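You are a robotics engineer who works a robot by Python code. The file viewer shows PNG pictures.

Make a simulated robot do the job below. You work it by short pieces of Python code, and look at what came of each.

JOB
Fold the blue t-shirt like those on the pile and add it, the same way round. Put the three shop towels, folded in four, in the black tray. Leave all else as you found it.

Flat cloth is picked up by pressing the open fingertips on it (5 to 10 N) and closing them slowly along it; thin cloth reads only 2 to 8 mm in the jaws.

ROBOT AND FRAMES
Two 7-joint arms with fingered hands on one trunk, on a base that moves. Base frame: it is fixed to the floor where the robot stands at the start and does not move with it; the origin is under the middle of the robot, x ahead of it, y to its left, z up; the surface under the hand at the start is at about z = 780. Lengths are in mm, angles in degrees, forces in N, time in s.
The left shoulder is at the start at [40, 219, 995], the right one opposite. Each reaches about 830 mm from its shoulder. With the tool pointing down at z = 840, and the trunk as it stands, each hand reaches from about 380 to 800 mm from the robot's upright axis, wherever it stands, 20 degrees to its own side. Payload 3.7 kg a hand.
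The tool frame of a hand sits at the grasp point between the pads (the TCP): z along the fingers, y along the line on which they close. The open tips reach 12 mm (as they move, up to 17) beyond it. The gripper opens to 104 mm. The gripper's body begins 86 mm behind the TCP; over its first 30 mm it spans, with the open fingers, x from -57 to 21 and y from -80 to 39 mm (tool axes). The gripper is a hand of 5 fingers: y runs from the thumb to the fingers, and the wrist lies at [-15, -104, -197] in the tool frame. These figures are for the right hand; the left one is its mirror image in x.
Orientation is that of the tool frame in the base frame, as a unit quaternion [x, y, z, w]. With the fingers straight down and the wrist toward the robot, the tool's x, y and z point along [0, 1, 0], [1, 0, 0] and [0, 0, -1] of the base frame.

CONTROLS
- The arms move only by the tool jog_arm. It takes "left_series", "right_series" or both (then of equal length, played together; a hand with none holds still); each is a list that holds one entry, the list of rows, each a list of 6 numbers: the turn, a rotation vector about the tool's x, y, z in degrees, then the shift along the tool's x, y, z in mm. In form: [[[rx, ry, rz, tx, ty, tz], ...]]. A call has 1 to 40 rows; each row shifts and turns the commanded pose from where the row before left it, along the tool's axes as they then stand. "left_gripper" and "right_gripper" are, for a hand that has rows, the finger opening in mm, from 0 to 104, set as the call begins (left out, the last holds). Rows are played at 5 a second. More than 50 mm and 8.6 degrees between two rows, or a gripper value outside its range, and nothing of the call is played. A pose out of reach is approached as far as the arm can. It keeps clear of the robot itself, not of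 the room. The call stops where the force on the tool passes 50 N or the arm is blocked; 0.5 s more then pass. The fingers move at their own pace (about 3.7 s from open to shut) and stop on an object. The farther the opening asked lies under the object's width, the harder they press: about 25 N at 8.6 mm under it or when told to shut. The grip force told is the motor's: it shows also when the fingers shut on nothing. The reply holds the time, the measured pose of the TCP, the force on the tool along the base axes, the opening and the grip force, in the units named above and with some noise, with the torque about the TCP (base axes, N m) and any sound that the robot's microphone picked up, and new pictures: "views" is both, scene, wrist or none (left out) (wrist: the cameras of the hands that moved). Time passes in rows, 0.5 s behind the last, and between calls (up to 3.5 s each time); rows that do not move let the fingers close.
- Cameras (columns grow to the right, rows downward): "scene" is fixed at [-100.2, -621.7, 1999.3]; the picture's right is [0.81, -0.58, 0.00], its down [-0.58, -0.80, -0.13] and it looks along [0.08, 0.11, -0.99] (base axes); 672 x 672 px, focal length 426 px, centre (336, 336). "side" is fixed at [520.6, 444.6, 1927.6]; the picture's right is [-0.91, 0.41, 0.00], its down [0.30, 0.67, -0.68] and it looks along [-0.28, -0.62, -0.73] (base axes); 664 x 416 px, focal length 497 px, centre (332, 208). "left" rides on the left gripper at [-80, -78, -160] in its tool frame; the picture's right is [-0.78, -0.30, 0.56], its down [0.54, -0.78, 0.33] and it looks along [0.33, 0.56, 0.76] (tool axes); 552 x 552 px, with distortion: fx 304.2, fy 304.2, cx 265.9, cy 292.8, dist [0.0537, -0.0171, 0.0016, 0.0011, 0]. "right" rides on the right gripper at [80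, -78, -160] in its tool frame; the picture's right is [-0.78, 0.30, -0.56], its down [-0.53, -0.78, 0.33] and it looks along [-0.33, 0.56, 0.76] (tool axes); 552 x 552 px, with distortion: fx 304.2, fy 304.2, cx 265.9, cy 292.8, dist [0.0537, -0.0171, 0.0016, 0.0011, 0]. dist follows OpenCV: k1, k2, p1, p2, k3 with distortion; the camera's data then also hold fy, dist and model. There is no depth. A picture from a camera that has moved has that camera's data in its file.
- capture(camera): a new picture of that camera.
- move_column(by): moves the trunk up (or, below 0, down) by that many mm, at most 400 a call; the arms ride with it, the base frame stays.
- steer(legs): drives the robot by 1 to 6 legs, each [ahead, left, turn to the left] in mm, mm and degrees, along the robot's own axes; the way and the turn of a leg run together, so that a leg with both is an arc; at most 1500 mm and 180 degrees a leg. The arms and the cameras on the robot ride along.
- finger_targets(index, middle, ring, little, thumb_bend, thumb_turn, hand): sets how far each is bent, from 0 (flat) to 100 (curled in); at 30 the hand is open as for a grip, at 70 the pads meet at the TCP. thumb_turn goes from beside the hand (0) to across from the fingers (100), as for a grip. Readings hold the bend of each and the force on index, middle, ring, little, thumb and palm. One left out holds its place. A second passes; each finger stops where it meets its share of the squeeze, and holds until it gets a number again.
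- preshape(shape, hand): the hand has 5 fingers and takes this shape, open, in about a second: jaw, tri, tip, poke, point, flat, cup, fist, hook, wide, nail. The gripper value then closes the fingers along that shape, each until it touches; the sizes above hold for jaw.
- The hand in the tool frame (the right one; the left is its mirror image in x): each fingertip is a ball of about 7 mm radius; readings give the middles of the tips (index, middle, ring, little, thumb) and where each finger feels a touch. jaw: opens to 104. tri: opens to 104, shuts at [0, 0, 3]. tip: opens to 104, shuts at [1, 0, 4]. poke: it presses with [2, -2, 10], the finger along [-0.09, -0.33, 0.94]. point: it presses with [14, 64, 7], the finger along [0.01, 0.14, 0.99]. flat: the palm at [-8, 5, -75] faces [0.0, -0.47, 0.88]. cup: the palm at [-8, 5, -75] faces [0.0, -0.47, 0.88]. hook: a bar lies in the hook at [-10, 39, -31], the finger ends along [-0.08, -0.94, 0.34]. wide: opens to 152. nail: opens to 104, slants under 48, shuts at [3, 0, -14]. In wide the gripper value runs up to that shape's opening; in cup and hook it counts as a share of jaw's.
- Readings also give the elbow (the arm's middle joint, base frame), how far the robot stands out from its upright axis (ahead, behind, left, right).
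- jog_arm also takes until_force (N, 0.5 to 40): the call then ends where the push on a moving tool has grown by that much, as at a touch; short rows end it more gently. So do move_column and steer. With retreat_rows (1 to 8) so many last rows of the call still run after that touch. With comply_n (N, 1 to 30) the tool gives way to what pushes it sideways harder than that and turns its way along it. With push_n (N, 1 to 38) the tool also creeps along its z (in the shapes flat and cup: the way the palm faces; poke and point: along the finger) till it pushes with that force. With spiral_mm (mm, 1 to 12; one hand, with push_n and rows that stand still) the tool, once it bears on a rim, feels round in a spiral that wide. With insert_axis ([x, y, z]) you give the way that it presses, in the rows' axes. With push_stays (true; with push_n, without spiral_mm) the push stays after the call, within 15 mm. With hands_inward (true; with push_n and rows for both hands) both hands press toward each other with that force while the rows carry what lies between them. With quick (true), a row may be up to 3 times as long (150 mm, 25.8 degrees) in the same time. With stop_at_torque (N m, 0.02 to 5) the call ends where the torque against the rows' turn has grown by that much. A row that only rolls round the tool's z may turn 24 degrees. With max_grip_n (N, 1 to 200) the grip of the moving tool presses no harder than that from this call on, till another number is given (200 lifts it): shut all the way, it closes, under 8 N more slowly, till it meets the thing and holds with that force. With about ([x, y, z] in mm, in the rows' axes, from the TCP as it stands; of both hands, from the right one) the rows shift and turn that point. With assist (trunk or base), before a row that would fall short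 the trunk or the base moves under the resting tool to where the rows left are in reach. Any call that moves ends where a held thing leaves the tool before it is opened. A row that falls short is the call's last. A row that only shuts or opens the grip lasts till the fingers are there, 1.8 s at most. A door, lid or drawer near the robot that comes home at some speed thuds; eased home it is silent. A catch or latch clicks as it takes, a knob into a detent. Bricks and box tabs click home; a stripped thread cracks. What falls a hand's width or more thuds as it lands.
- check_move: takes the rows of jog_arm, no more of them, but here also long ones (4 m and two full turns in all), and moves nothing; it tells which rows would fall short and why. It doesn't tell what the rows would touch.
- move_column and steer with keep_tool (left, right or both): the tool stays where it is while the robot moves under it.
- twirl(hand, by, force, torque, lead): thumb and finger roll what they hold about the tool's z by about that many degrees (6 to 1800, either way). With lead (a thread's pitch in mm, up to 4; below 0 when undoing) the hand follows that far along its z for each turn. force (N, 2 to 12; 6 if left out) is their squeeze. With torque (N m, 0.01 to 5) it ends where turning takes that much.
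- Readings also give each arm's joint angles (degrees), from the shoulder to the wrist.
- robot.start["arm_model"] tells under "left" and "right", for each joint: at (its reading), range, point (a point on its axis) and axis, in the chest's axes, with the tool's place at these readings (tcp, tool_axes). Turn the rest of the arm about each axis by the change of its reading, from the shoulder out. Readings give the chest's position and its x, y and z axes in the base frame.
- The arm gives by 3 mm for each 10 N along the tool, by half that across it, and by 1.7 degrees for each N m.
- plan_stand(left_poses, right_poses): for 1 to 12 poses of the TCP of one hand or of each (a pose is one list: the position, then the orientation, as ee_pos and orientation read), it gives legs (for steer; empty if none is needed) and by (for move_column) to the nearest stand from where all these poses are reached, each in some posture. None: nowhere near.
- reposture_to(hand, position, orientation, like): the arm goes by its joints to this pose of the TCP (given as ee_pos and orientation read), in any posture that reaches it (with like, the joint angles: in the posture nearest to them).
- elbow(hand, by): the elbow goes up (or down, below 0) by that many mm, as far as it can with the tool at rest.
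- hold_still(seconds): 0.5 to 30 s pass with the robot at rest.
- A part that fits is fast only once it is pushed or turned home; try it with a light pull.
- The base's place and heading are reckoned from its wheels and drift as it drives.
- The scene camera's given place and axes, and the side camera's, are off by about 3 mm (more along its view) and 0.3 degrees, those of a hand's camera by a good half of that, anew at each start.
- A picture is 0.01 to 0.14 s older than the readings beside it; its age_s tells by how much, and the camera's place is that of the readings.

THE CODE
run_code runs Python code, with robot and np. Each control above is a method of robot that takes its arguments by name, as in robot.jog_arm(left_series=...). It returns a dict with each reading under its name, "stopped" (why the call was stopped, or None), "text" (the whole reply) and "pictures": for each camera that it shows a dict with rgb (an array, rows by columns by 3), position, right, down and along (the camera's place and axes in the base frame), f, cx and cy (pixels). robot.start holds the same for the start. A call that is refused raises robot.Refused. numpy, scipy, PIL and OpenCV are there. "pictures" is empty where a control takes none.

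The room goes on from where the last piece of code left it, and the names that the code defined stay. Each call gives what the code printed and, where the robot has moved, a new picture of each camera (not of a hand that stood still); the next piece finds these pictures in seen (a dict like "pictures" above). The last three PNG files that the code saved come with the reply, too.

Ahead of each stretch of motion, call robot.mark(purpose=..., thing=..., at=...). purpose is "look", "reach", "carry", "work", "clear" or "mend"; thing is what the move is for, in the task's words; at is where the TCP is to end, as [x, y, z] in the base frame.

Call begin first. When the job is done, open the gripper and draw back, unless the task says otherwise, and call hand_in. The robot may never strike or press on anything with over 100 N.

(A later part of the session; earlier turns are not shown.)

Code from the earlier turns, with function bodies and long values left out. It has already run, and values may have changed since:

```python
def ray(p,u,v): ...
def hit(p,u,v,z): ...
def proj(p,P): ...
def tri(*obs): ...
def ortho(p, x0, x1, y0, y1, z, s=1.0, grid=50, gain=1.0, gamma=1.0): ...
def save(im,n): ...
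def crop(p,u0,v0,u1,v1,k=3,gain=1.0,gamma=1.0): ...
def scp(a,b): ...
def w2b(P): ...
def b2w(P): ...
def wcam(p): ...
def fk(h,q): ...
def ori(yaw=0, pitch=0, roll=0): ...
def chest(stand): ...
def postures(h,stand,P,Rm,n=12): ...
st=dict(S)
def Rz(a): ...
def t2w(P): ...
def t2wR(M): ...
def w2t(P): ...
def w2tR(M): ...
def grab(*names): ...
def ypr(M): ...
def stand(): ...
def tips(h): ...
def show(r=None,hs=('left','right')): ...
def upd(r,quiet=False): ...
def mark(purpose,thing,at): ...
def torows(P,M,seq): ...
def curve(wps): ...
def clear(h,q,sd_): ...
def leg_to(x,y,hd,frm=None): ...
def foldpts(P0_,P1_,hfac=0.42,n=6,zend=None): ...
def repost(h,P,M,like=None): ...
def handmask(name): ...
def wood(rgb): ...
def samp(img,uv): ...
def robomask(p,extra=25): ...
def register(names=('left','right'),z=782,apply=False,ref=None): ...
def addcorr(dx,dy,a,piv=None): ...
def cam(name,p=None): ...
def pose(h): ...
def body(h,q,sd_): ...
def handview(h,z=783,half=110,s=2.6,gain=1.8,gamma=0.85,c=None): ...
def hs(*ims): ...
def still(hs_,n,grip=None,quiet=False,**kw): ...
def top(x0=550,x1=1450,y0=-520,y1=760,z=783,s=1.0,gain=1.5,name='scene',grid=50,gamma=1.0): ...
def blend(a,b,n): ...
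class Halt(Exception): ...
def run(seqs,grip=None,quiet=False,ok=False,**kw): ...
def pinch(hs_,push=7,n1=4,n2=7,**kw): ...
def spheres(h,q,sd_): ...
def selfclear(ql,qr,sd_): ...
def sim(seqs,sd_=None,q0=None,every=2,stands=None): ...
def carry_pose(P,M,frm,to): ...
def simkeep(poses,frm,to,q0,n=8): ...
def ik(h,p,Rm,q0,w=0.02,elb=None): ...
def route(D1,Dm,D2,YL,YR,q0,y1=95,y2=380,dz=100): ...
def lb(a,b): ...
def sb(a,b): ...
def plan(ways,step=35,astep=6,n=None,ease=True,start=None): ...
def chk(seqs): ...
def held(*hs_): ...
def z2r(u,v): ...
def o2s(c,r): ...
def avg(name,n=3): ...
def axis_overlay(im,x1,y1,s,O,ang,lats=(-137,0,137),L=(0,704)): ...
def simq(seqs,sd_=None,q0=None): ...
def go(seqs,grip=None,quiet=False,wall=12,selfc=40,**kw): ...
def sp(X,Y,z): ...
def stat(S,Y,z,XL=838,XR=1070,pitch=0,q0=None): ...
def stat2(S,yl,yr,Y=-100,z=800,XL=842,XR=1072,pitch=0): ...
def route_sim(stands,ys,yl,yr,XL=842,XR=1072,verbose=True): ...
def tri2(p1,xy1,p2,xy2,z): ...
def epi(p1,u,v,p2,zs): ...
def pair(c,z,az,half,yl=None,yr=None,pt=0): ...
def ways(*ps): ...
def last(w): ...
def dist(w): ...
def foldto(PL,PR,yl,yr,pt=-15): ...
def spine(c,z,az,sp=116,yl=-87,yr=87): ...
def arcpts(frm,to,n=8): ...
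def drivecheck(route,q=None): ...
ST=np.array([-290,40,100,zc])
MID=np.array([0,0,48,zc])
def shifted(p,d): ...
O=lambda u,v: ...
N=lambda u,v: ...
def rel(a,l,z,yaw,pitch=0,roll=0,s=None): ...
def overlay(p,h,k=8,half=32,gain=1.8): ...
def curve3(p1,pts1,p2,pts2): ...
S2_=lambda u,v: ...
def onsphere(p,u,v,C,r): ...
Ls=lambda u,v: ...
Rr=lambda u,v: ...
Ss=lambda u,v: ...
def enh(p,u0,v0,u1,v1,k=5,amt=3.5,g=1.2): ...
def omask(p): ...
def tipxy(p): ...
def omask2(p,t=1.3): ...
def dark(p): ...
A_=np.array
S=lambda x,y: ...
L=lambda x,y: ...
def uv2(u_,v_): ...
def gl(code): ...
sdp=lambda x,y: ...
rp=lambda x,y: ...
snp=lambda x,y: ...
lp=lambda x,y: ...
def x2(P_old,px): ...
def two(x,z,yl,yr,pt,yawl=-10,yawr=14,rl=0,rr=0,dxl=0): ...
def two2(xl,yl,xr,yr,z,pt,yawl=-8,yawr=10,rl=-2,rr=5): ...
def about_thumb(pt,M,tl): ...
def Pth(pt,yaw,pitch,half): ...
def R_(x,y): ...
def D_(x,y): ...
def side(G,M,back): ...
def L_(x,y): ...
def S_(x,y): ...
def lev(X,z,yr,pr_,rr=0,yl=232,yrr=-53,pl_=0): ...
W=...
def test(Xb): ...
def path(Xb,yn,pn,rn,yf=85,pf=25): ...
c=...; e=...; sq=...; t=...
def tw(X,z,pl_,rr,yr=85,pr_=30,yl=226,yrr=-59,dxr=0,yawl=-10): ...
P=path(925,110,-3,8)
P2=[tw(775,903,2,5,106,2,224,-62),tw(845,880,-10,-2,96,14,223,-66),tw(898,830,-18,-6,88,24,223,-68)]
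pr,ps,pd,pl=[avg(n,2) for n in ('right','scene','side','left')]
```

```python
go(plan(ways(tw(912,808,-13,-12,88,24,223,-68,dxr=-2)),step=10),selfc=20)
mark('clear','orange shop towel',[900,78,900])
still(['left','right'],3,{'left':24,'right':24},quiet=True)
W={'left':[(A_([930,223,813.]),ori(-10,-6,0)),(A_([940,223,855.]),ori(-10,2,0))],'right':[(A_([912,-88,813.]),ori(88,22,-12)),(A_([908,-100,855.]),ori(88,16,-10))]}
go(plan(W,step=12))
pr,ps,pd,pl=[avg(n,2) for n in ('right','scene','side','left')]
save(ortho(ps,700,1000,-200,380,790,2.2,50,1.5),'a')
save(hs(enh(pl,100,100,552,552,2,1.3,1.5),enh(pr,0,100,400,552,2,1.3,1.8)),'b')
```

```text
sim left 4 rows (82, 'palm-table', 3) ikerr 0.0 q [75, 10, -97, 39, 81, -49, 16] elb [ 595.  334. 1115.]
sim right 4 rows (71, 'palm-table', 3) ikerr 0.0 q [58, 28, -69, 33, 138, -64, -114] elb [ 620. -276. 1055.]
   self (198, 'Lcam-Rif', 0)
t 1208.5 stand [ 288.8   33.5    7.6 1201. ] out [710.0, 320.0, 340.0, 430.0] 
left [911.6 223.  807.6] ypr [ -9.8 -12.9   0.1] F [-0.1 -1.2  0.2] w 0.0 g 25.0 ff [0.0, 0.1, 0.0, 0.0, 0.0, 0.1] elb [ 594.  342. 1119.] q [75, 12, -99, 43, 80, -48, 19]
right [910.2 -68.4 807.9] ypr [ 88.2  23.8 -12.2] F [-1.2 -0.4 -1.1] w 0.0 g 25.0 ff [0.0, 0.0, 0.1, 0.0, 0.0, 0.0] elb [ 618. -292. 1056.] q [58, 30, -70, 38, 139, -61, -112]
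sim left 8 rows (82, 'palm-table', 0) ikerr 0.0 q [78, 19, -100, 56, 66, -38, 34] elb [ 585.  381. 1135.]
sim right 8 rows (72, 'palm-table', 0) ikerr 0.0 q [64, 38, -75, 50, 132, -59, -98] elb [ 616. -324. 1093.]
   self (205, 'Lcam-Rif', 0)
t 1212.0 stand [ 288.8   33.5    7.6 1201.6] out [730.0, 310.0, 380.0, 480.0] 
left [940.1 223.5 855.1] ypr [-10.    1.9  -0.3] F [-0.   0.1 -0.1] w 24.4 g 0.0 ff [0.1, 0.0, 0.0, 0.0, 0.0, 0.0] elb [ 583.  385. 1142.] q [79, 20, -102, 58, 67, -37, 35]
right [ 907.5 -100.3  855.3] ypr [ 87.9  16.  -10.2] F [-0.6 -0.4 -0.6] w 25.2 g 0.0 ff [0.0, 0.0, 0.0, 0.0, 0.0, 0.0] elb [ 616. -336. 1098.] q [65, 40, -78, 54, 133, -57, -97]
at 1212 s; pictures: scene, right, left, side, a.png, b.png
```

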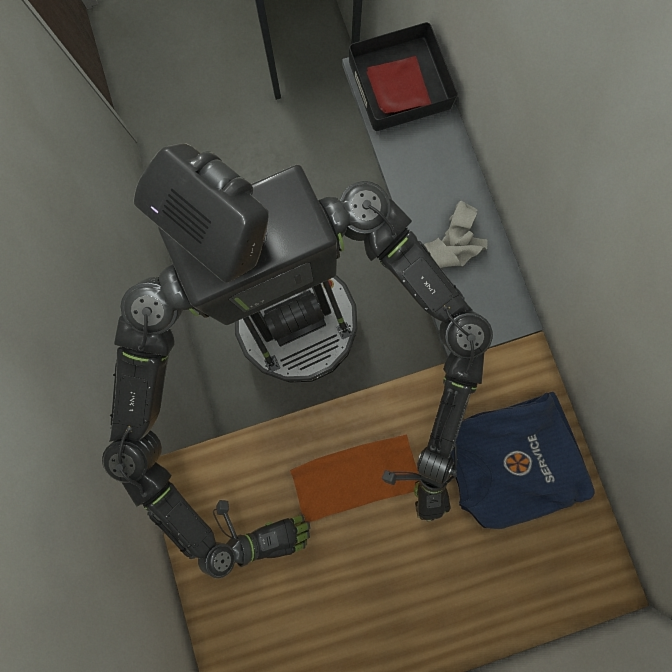

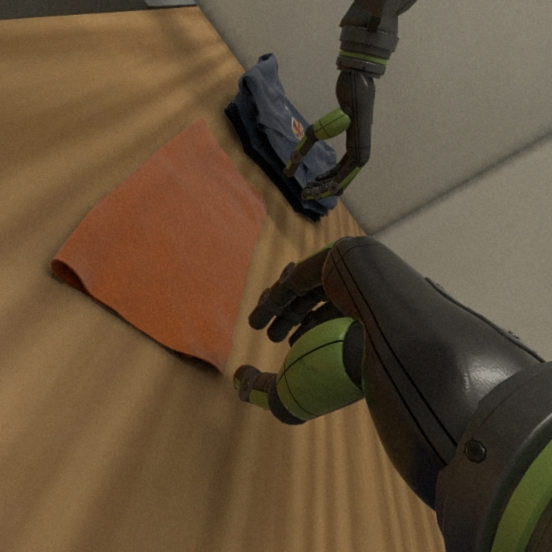

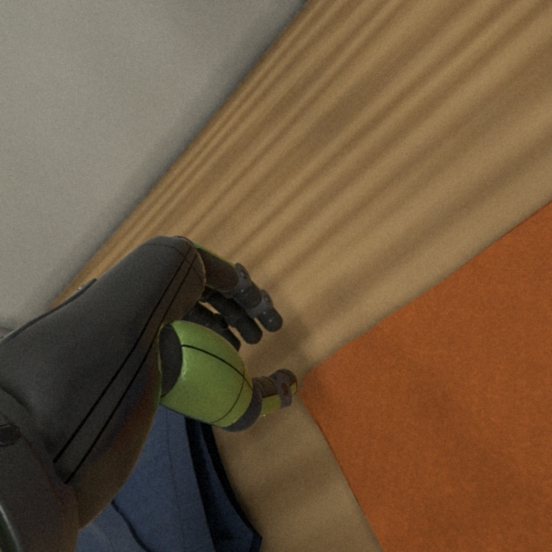

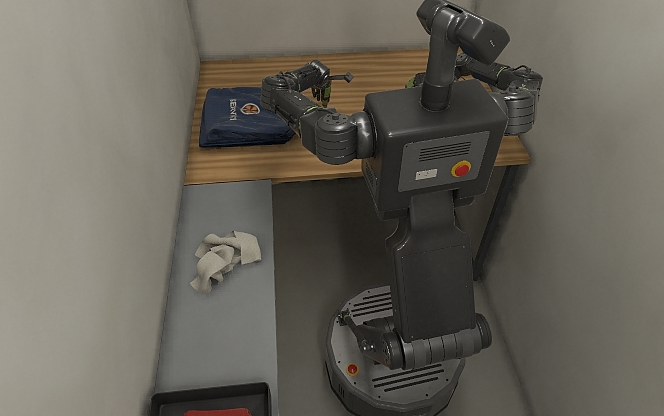

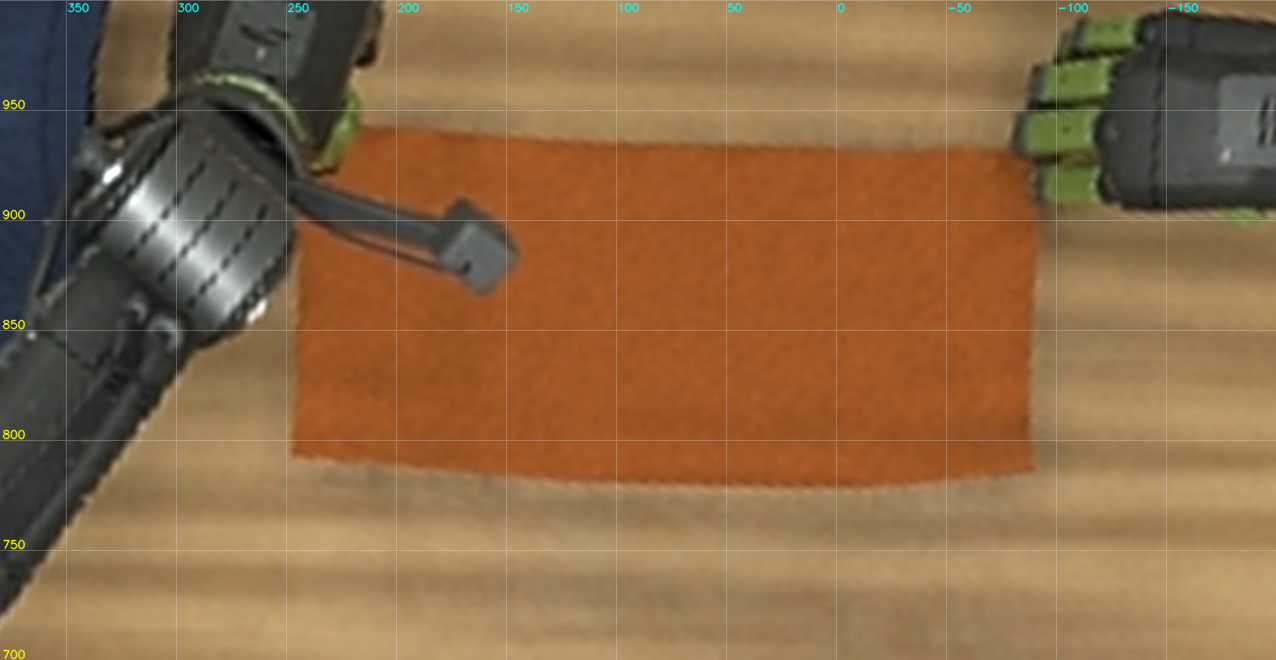

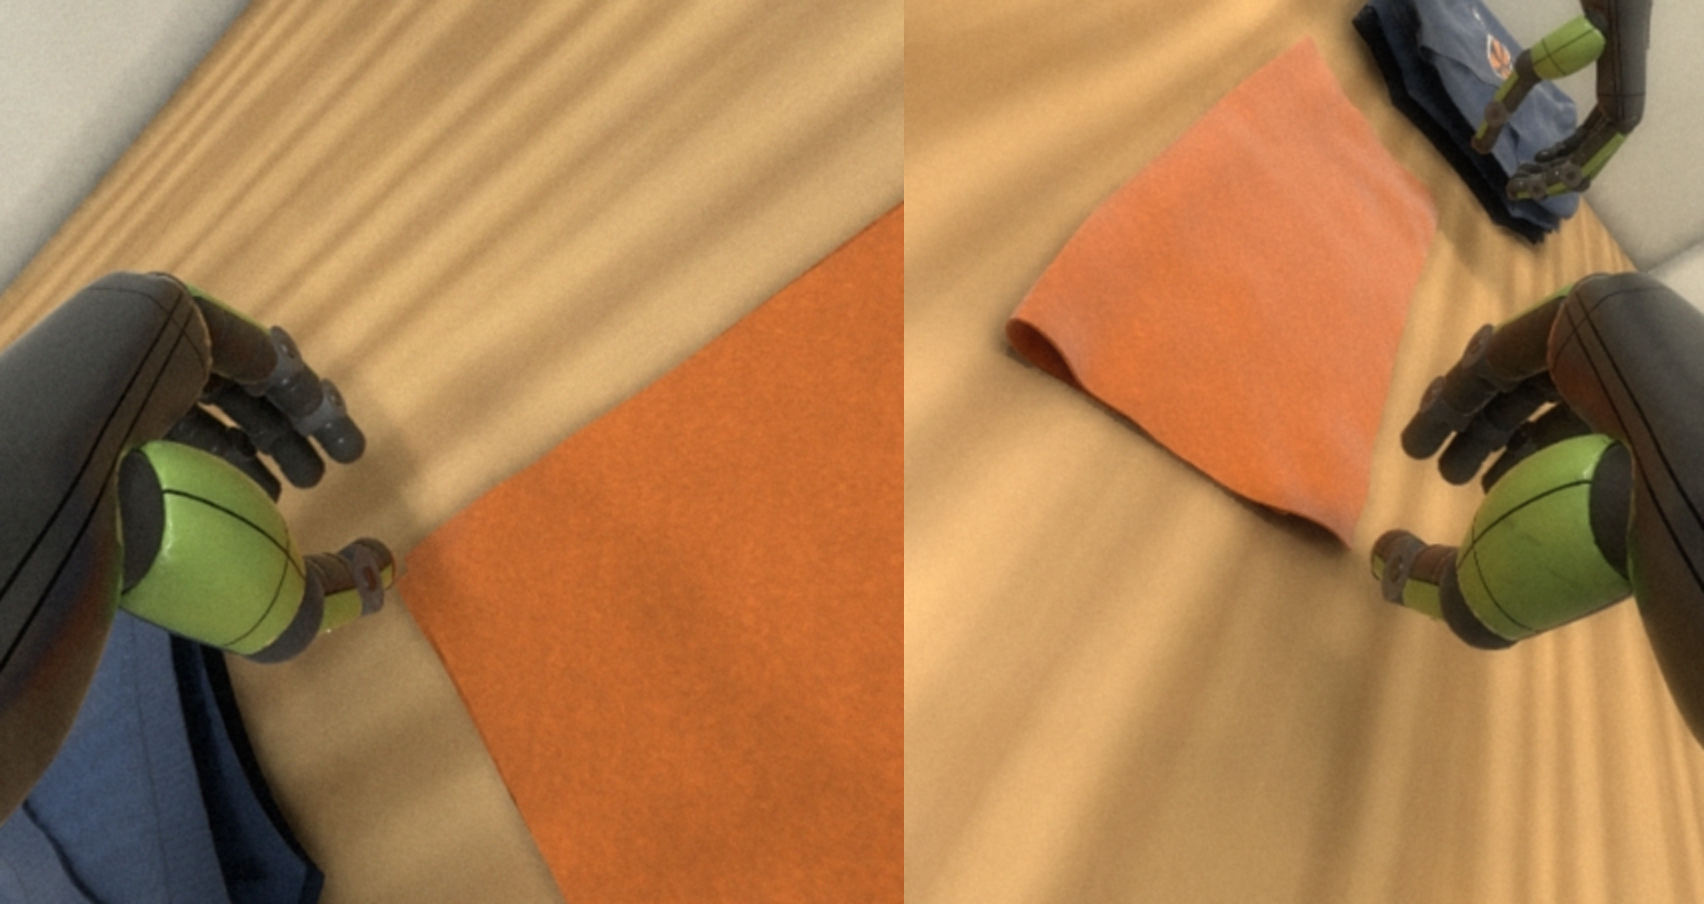

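```python
C=(858,78);az=1
S1=spine(C,835,az,110);S0=spine(C,800,az,110)
W={'left':[(A_([860,170,875.]),ori(-50,0,0)),S1['left'],S0['left']],'right':[(A_([915,-10,870.]),ori(88,8,-5)),S1['right'],S0['right']]}
sq=plan(W,step=22);q,t,c,s_,e=simq(sq);print(t)
```

```text
sim left 18 rows (74, 'palm-table', 17) ikerr 0.0 q [67, 12, -88, 56, 106, -53, -63] elb [ 580.  340. 1078.]
sim right 18 rows (77, 'palm-table', 17) ikerr 9.6 q [70, -3, -89, 8, 125, -61, -85] elb [ 646.  -99. 1097.]
   self (9, 'Llf-Rif', 12)

at 1212 s; pictures: none, as the robot has not moved
```

```python
S1=spine(C,880,az,112)
W={'left':[(A_([840,175,880.]),ori(-55,0,0)),S1['left']],'right':[(A_([915,-20,875.]),ori(88,8,-5)),S1['right']]}
sq=plan(W,step=22)
mark('reach','orange shop towel',[858,78,795])
go(sq,grip={'left':48,'right':48},selfc=14)
upd(robot.move_column(by=-48))
pr,ps,pd,pl=[avg(n,2) for n in ('right','scene','side','left')]
save(hs(handview('left',790,130,2.6,1.5,c=C),handview('right',790,130,2.6,1.8,c=C)),'a')
```

```text
sim left 16 rows (131, 'palm-table', 0) ikerr 0.0 q [75, 16, -88, 66, 107, -57, -53] elb [ 587.  364. 1121.]
sim right 16 rows (87, 'elb-Rwall', 0) ikerr 0.0 q [78, 6, -91, 27, 122, -62, -71] elb [ 666. -148. 1137.]
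   self (20, 'Llf-Rif', 12)
t 1216.3 stand [ 288.7   33.5    7.6 1202. ] out [690.0, 310.0, 360.0, 300.0] 
left [801.2  77.6 879.9] ypr [-85.9  -0.3   0.1] F [0.3 0.1 0.2] w 47.7 g 0.1 ff [0.0, 0.0, 0.1, 0.1, 0.0, 0.0] elb [ 587.  368. 1128.] q [76, 18, -90, 69, 107, -55, -52]
right [915.3  79.6 879.8] ypr [88.1  0.1  0.1] F [-0.9 -0.4 -0.6] w 47.7 g 0.0 ff [0.0, 0.1, 0.0, 0.0, 0.0, 0.0] elb [ 668. -156. 1138.] q [78, 6, -91, 30, 121, -61, -69]
t 1217.5 stand [ 288.7   33.5    7.6 1154.4] out [690.0, 350.0, 360.0, 300.0] 
left [801.5  77.8 832.4] ypr [-85.9  -0.3   0.1] F [0.1 0.1 0.3] w 47.7 g 0.1 ff [0.0, 0.0, 0.0, 0.1, 0.0, 0.0] elb [ 588.  368. 1082.] q [76, 18, -91, 69, 108, -55, -52]
right [914.8  79.3 831.6] ypr [88.1  0.1  0.1] F [-0.5 -0.3 -0.7] w 47.7 g 0.1 ff [0.1, 0.0, 0.0, 0.1, 0.0, 0.0] elb [ 669. -157. 1091.] q [78, 6, -91, 30, 122, -61, -69]
at 1218 s; pictures: scene, right, left, side, a.png
```

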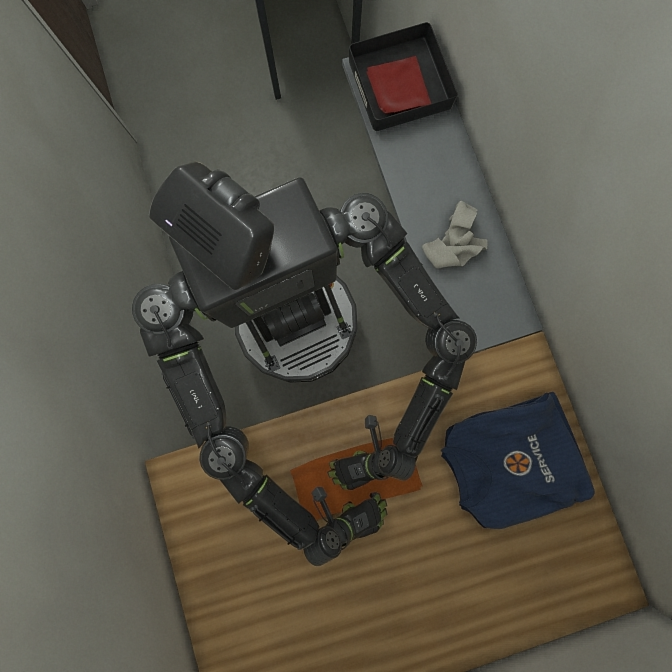

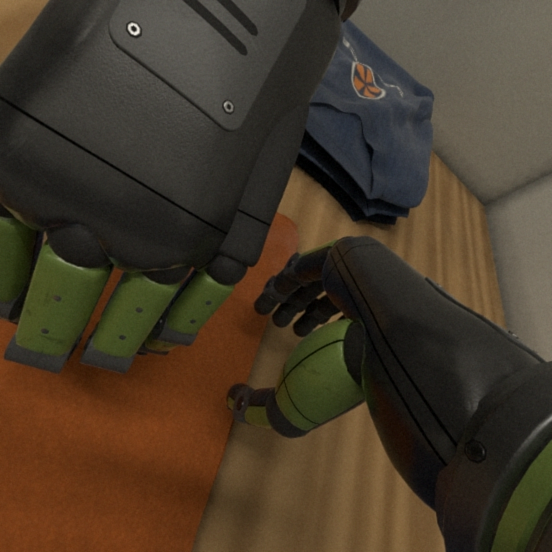

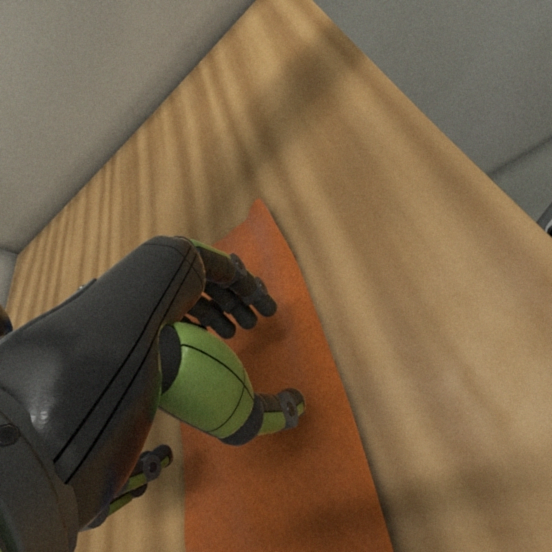

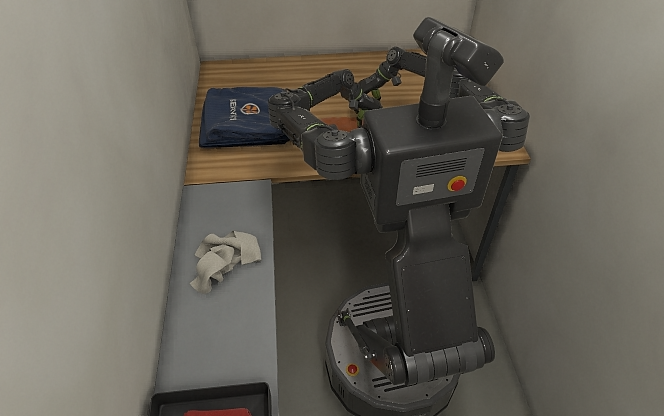

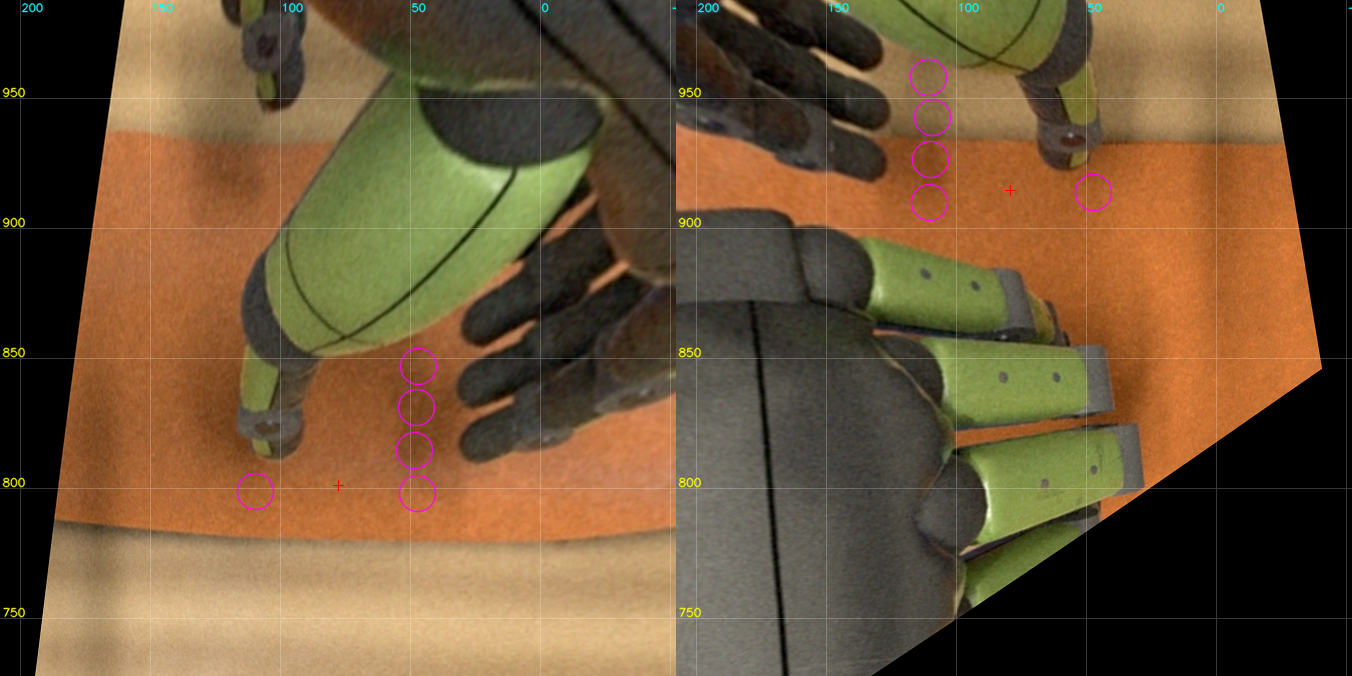

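```python
S0=spine((857.5,78),800,1,109)
go(plan(ways(S0),step=12),selfc=14)
pinch(['left','right'],7,n1=3,n2=9)
print(st['left_fingertips'],st['right_fingertips'])
pr,ps,pd,pl=[avg(n,2) for n in ('right','scene','side','left')]
save(hs(enh(pl,100,150,452,552,2,1.3,1.5),enh(pr,0,150,400,552,2,1.3,1.8)),'b')
```

```text
sim left 5 rows (74, 'palm-table', 4) ikerr 0.0 q [73, 14, -91, 62, 108, -54, -57] elb [ 587.  356. 1062.]
sim right 5 rows (74, 'palm-table', 4) ikerr 0.1 q [75, 2, -90, 19, 123, -62, -77] elb [ 659. -127. 1072.]
   self (21, 'Lpalm-Rpalm', 4)
t 1219.1 stand [ 288.8   33.5    7.6 1154.4] out [690.0, 350.0, 350.0, 280.0] 
left [803.   75.9 799.6] ypr [-85.9   0.2  -0.1] F [ 0.3 -0.2  0.1] w 47.7 g 0.1 ff [0.0, 0.0, 0.0, 0.1, 0.0, 0.0] elb [ 585.  358. 1062.] q [72, 16, -90, 65, 108, -54, -56]
right [912.3  79.5 799.9] ypr [88.1  0.1  0.1] F [-0.7 -0.7 -0.3] w 47.7 g 0.0 ff [0.1, 0.1, 0.0, 0.0, 0.0, 0.0] elb [ 662. -141. 1073.] q [75, 4, -90, 24, 121, -61, -74]
t 1226.3 stand [ 288.7   33.5    7.6 1154.6] out [690.0, 350.0, 350.0, 280.0] 
left [804.   74.6 794.9] ypr [-85.9   0.2   0.1] F [ 1.2 -1.   7.1] w 0.0 g 24.7 ff [0.0, 0.0, 0.1, 0.1, 0.0, 0.0] elb [ 586.  354. 1057.] q [72, 15, -90, 63, 107, -54, -58]
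right [912.4  79.5 792.3] ypr [88.1 -0.1  0.1] F [-2.2 -1.7  7.3] w 0.0 g 25.0 ff [0.0, 0.1, 0.0, 0.1, 0.0, 0.1] elb [ 659. -125. 1068.] q [74, 1, -88, 18, 121, -62, -77]
[[-6.0, 2.6, 4.0], [11.2, 3.9, 3.9], [28.1, -1.6, 0.1], [43.8, 1.3, -11.9], [3.0, -10.6, 2.1]] [[6.4, -0.2, 3.3], [-7.9, -1.7, 2.6], [-28.2, 0.0, -0.4], [-43.1, 2.3, -11.7], [3.1, -15.7, 2.8]]
at 1226 s; pictures: scene, right, left, side, b.png
```

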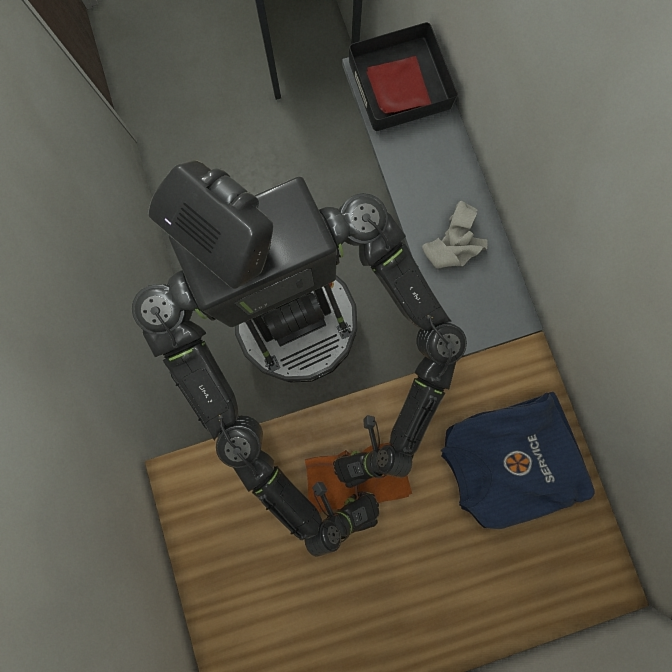

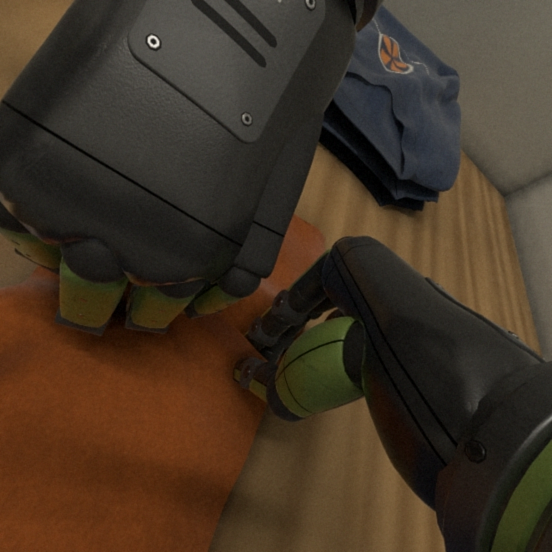

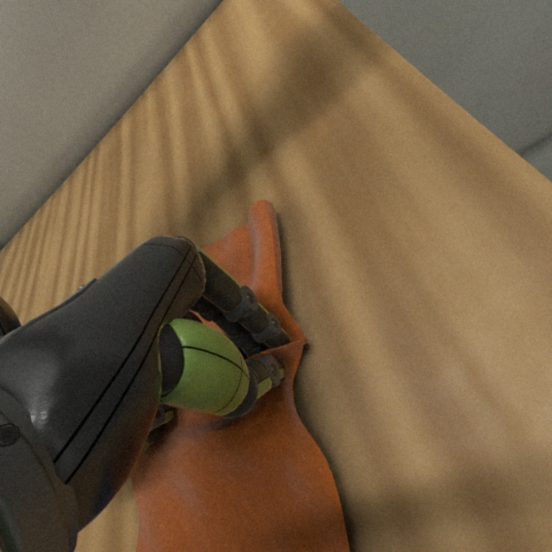

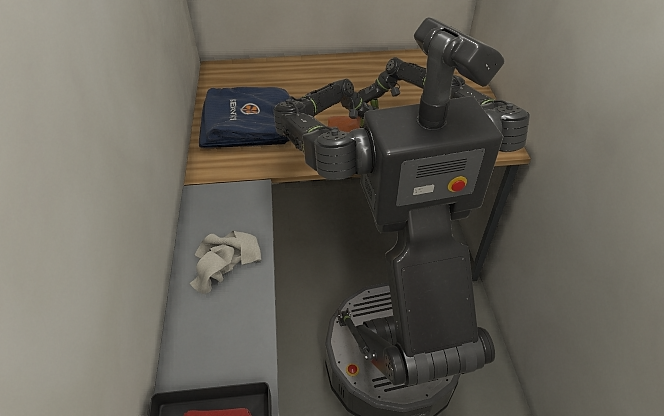

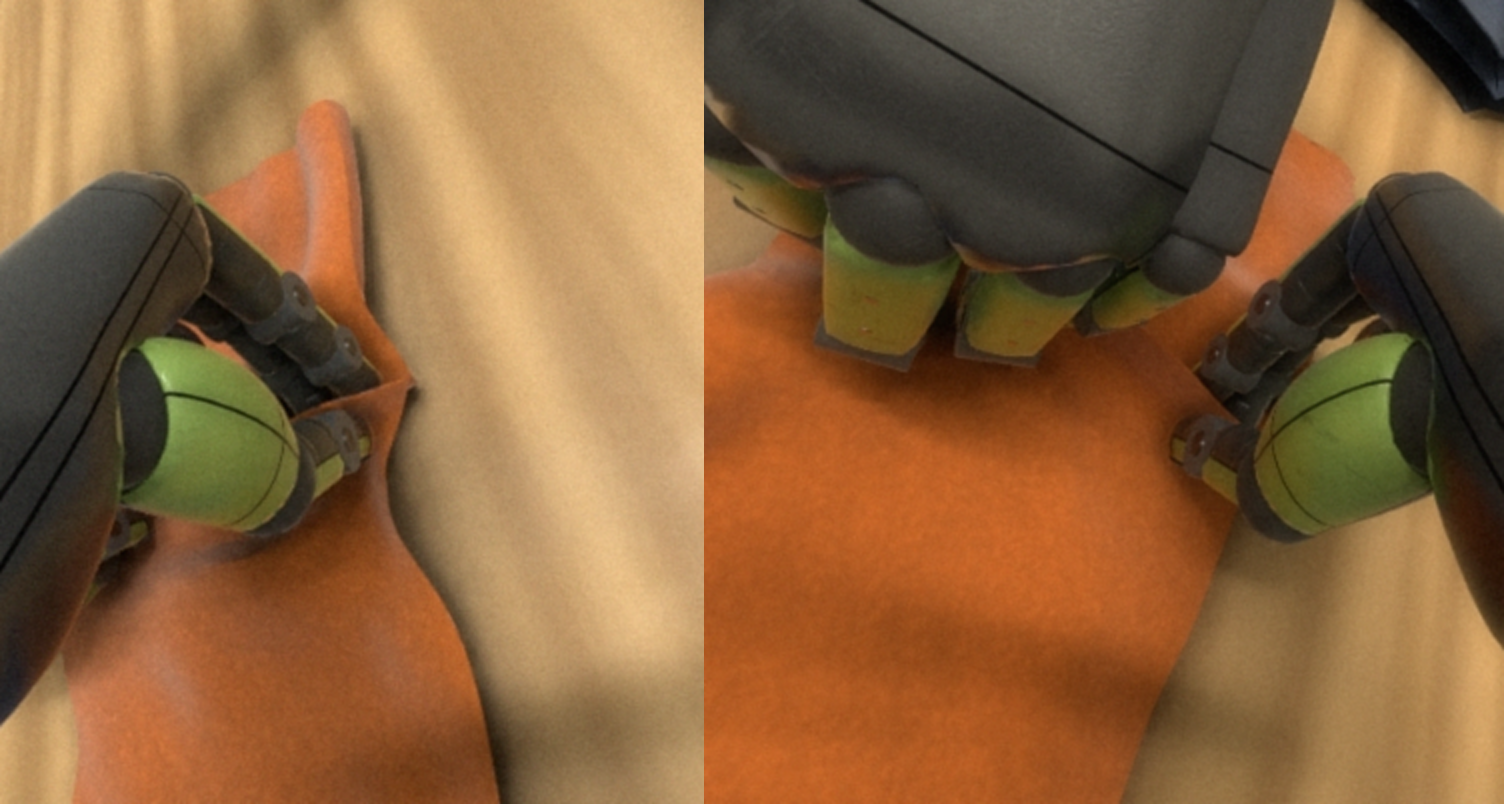

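```python
SP=107
mark('carry','orange shop towel',[795,75,1030])
W=ways(spine((857,77),830,1,SP+1),spine((845,77),920,1,SP),spine((795,75),1030,0,SP))
go(plan(W,step=20),selfc=12)
upd(robot.hold_still(seconds=0.6),True)
pr,ps,pd,pl=[avg(n,1) for n in ('right','scene','side','left')]
save(hs(enh(pl,130,150,502,552,2,1.3,1.5),enh(pr,0,150,400,552,2,1.3,1.8)),'b')
save(enh(ps,300,410,420,520,8,1.4,1.6),'a')
```

```text
sim left 16 rows (76, 'palm-table', 0) ikerr 0.0 q [95, 24, -84, 88, 113, -67, -33] elb [ 578.  408. 1182.]
sim right 16 rows (74, 'palm-table', 0) ikerr 0.1 q [99, 24, -91, 68, 119, -65, -39] elb [ 664. -246. 1200.]
   self (19, 'Lpalm-Rpalm', 6)
t 1230.1 stand [ 288.7   33.5    7.6 1154.2] out [630.0, 350.0, 410.0, 400.0] 
left [ 741.3   76.9 1025.5] ypr [-87.2   0.1  -0.1] F [ 2.3 -1.  -0.4] w 0.0 g 24.7 ff [0.0, 0.0, 0.0, 0.0, 0.0, 0.0] elb [ 575.  411. 1180.] q [94, 26, -83, 90, 113, -66, -33]
right [ 847.4   74.1 1026. ] ypr [86.5  0.1  0.1] F [-2.9  0.1 -0.6] w 0.0 g 24.5 ff [0.0, 0.1, 0.0, 0.0, 0.0, 0.0] elb [ 665. -253. 1200.] q [99, 24, -92, 70, 118, -64, -37]
at 1231 s; pictures: scene, right, left, side, b.png, a.png
```

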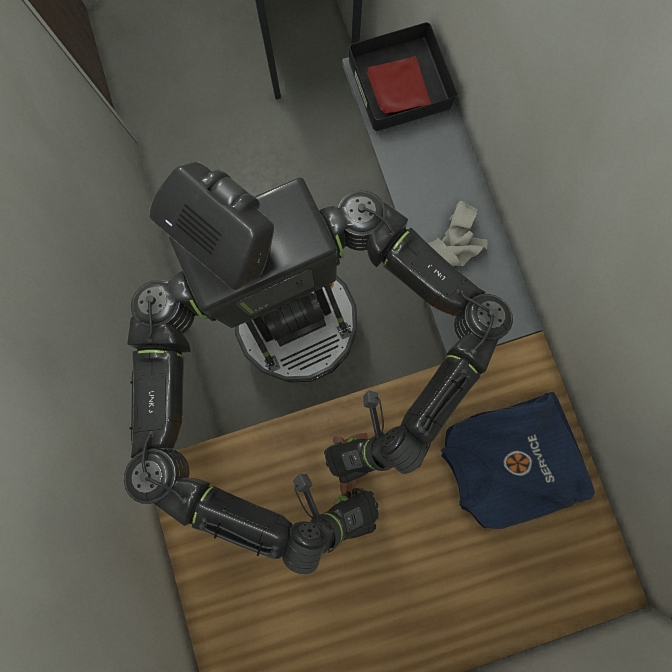

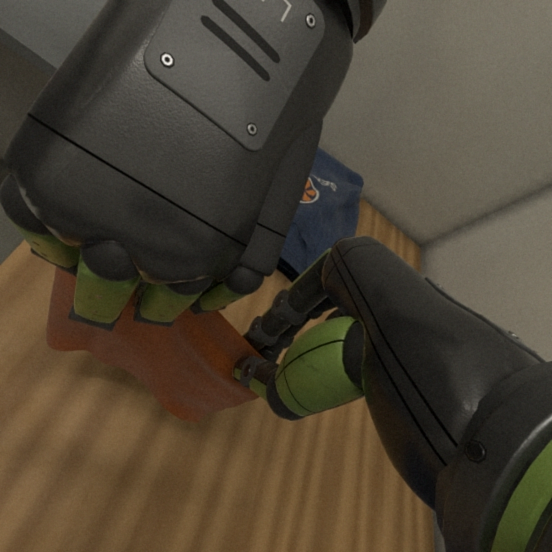

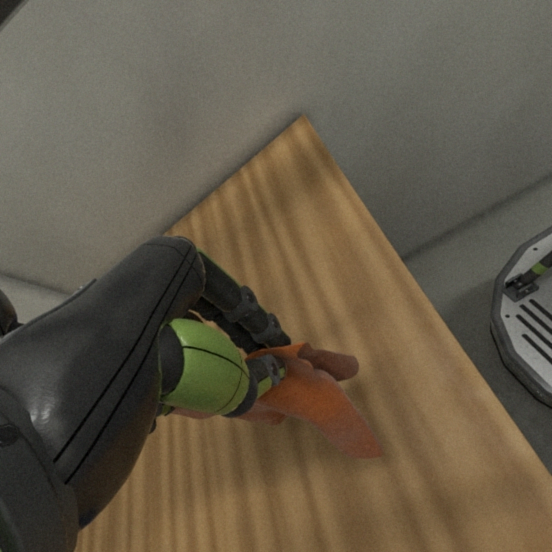

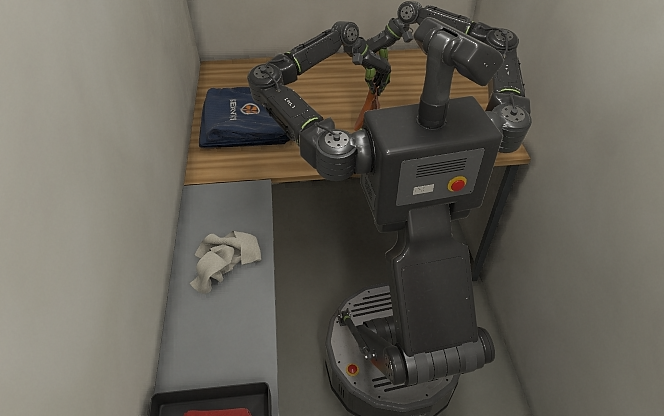

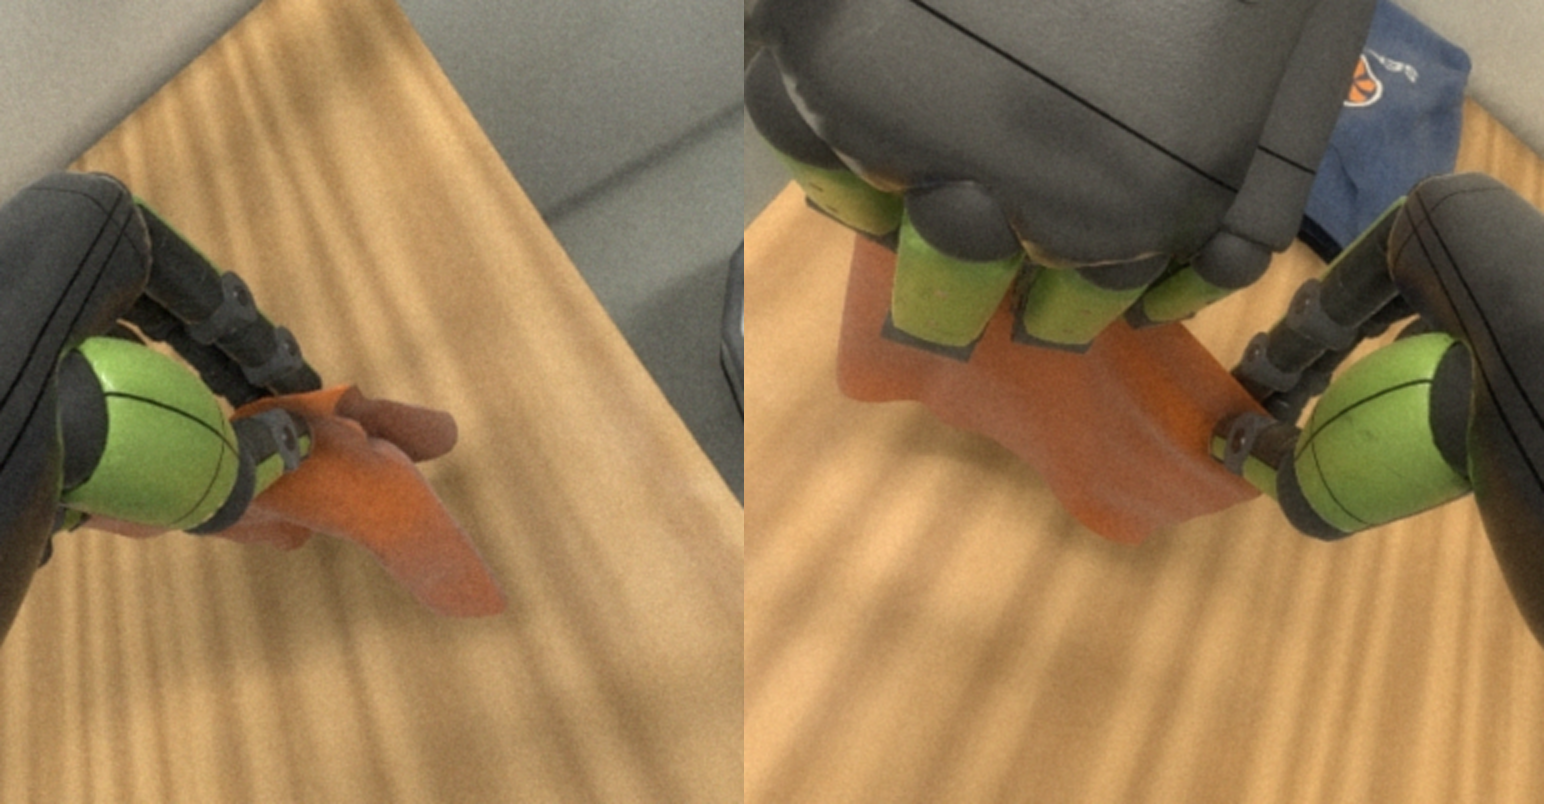

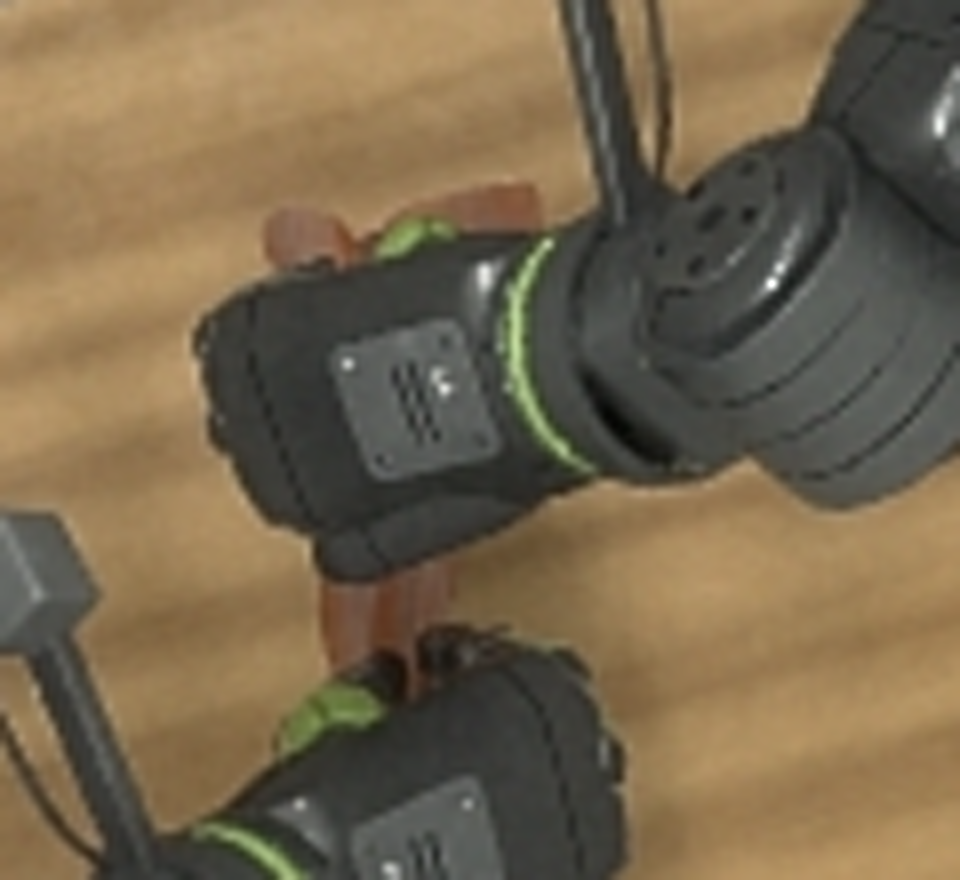

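```python
pr,ps,pd,pl=[avg(n,2) for n in ('right','scene','side','left')]
print('+Y tip',tri((pl,383,455),(ps,367,433.3)),' -Y tip',tri((pl,357,368),(ps,334.5,437)))
print('-Y tip R', tri((pr,50,349),(pl,355,370)))
for q in [(50,349),(90,351),(140,378),(165,405),(192,421),(215,411),(255,400)]:
    print(q,[hit(pr,*q,z).round().tolist() for z in (880,900,940)])
save(hs(enh(pr,20,260,300,450,4,1.8,1.9),enh(pl,250,320,400,470,5,1.8,1.5)),'a')
drivecheck([MID,ST])
```

```text
+Y tip (array([750.2, 142.5, 856.8]), [1.0, 1.0])  -Y tip (array([737.1,  59.3, 849.6]), [4.2, 4.2])
-Y tip R (array([738.8,  62.6, 857.5]), [3.5, 3.5])
(50, 349) [[738.0, 56.0, 880.0], [740.0, 53.0, 900.0], [743.0, 46.0, 940.0]]
(90, 351) [[764.0, 66.0, 880.0], [764.0, 62.0, 900.0], [764.0, 54.0, 940.0]]
(140, 378) [[813.0, 61.0, 880.0], [810.0, 57.0, 900.0], [803.0, 49.0, 940.0]]
(165, 405) [[844.0, 47.0, 880.0], [839.0, 44.0, 900.0], [829.0, 38.0, 940.0]]
(192, 421) [[875.0, 43.0, 880.0], [868.0, 40.0, 900.0], [853.0, 34.0, 940.0]]
(215, 411) [[894.0, 58.0, 880.0], [886.0, 55.0, 900.0], [869.0, 47.0, 940.0]]
(255, 400) [[936.0, 84.0, 880.0], [925.0, 79.0, 900.0], [902.0, 68.0, 940.0]]
drive ((45, 'lf-Lwall', 'right'), [-216.0, 55.0, 87.0])
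at 1231 s; pictures: a.png
```

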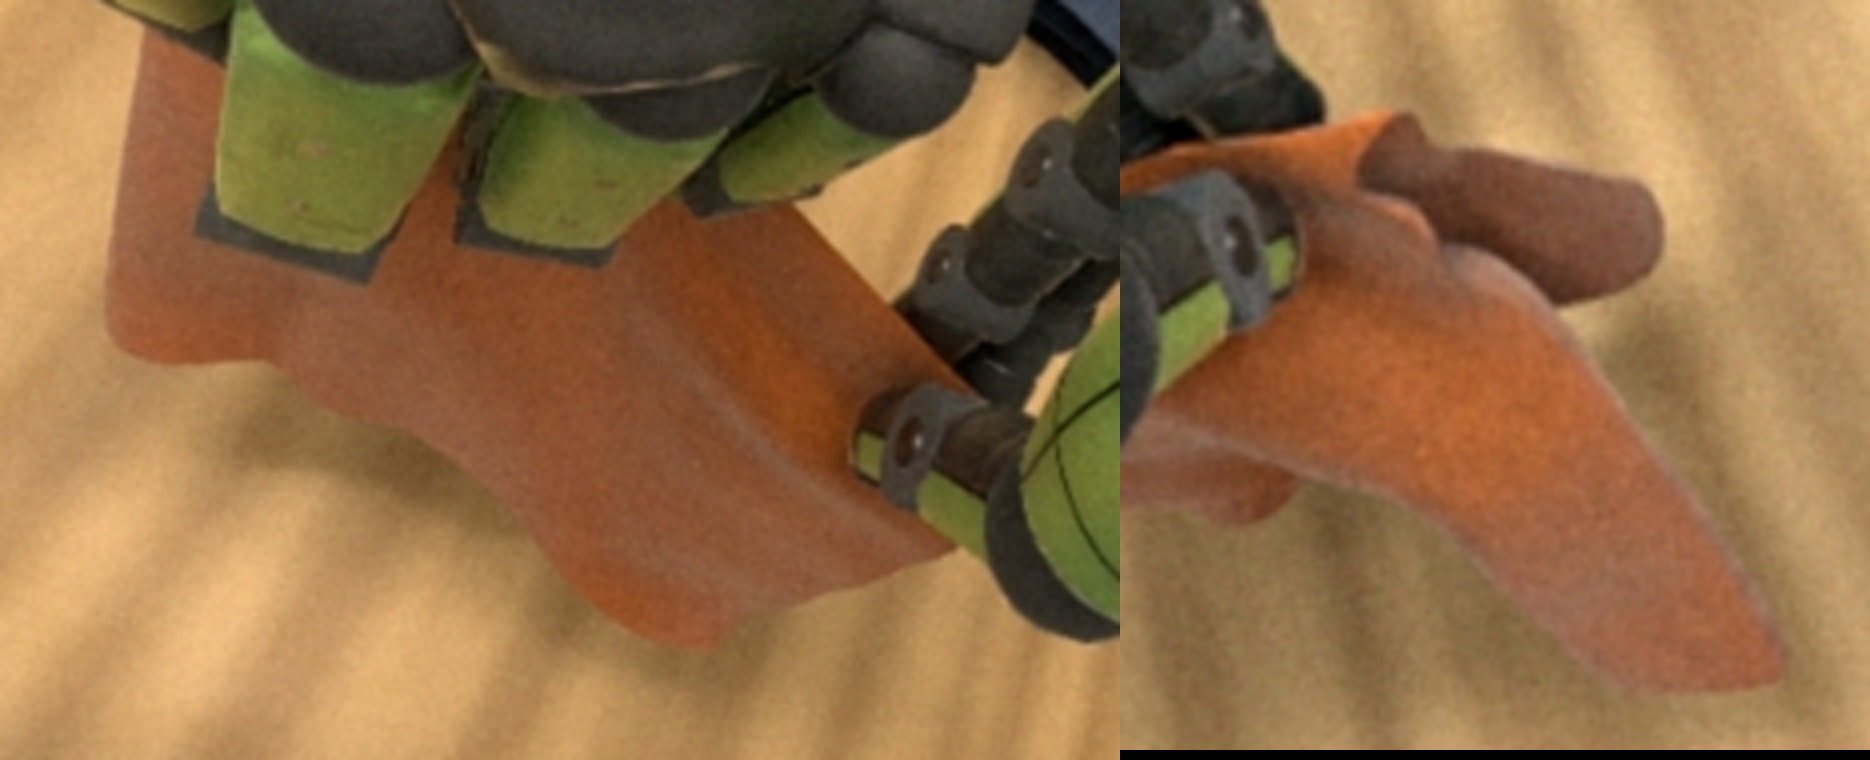

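```python
def moved(to):
    s=stand();Rr=Rz(to[2]-s[2]);return {h:(Rr@(pose(h)[0]-[s[0],s[1],0])+[to[0],to[1],0],Rr@pose(h)[1]) for h in ('left','right')}
LAY=[(-402,1010),(-392,950),(-345,926),(-290,906),(-245,882),(-208,850),(-185,824)]
for to in [(-290,40,100),(-300,45,104),(-320,50,104)]:
    sd=A_([*to,stand()[3]],float);s0=moved(to)
    sq=plan(ways(*[spine((X,570),z,90,SP) for X,z in LAY]),step=22,start=s0)
    q,t,c,s_,e=simq(sq,sd);print(to,{h:s0[h][0].round() for h in s0},t)
```

```text
(-290, 40, 100) {'left': array([-352.,  491., 1026.]), 'right': array([-354.,  597., 1026.])} sim left 21 rows (98, 'palm-shelf', 20) ikerr 0.0 q [74, -5, -91, 60, 99, -52, -40] elb [-518.  346. 1065.]
sim right 21 rows (29, 'wr-Lwall', 4) ikerr 0.0 q [76, 41, -92, 66, 120, -56, -67] elb [  66.  391. 1095.]
   self (19, 'Lpalm-Rpalm', 0)

(-300, 45, 104) {'left': array([-394.,  490., 1026.]), 'right': array([-403.,  596., 1026.])} sim left 19 rows (98, 'palm-shelf', 18) ikerr 0.0 q [73, -13, -91, 54, 99, -53, -43] elb [-509.  334. 1064.]
sim right 19 rows (29, 'wr-Lwall', 2) ikerr 0.0 q [76, 50, -93, 72, 120, -54, -66] elb [  74.  397. 1102.]
   self (19, 'Lpalm-Rpalm', 0)

(-320, 50, 104) {'left': array([-414.,  495., 1026.]), 'right': array([-423.,  601., 1026.])} sim left 19 rows (98, 'palm-shelf', 18) ikerr 0.1 q [72, -16, -91, 51, 98, -53, -42] elb [-512.  338. 1063.]
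sim right 19 rows (29, 'wr-Lwall', 2) ikerr 0.0 q [76, 53, -93, 74, 121, -55, -68] elb [  67.  394. 1104.]
   self (19, 'Lpalm-Rpalm', 0)
at 1231 s; pictures: none, as the robot has not moved
```

```python
import inspect
show()
```

```text
t 1230.8 stand [ 288.8   33.5    7.6 1154.1] out [630.0, 350.0, 410.0, 400.0] 
left [ 741.6   76.8 1025.7] ypr [-87.2   0.1  -0.1] F [ 2.  -0.9 -0.1] w 0.0 g 25.2 ff [0.0, 0.0, 0.1, 0.0, 0.0, 0.0] elb [ 575.  411. 1180.] q [94, 26, -83, 90, 113, -67, -33]
right [ 847.5   74.  1025.8] ypr [86.5  0.   0.3] F [-2.6 -0.  -0.5] w 0.0 g 24.7 ff [0.0, 0.1, 0.0, 0.0, 0.1, 0.0] elb [ 665. -253. 1199.] q [99, 24, -92, 70, 118, -64, -37]
at 1231 s; pictures: none, as the robot has not moved
```

```python
for to in [(-300,45,104),(-290,40,100)]:
    drivecheck([MID,to])
    print([leg_to(*MID[:3]),leg_to(*to,frm=MID)])
save(top(-450,1450,-520,760,783,0.7,1.4),'a')
save(grab('side')[0]['rgb'],'b')
```

```text
drive ((37, 'lf-Lwall', 'right'), [-223.0, 62.0, 90.0])
[[-276.7718801533062, 107.21441009719723, 40.42], [-30.09699835533994, 314.33836516738387, 56.0]]
drive ((45, 'lf-Lwall', 'right'), [-216.0, 55.0, 87.0])
[[-276.7718801533062, 107.21441009719723, 40.42], [-42.94308142202052, 299.9813298802708, 52.0]]
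at 1231 s; pictures: a.png, b.png
```

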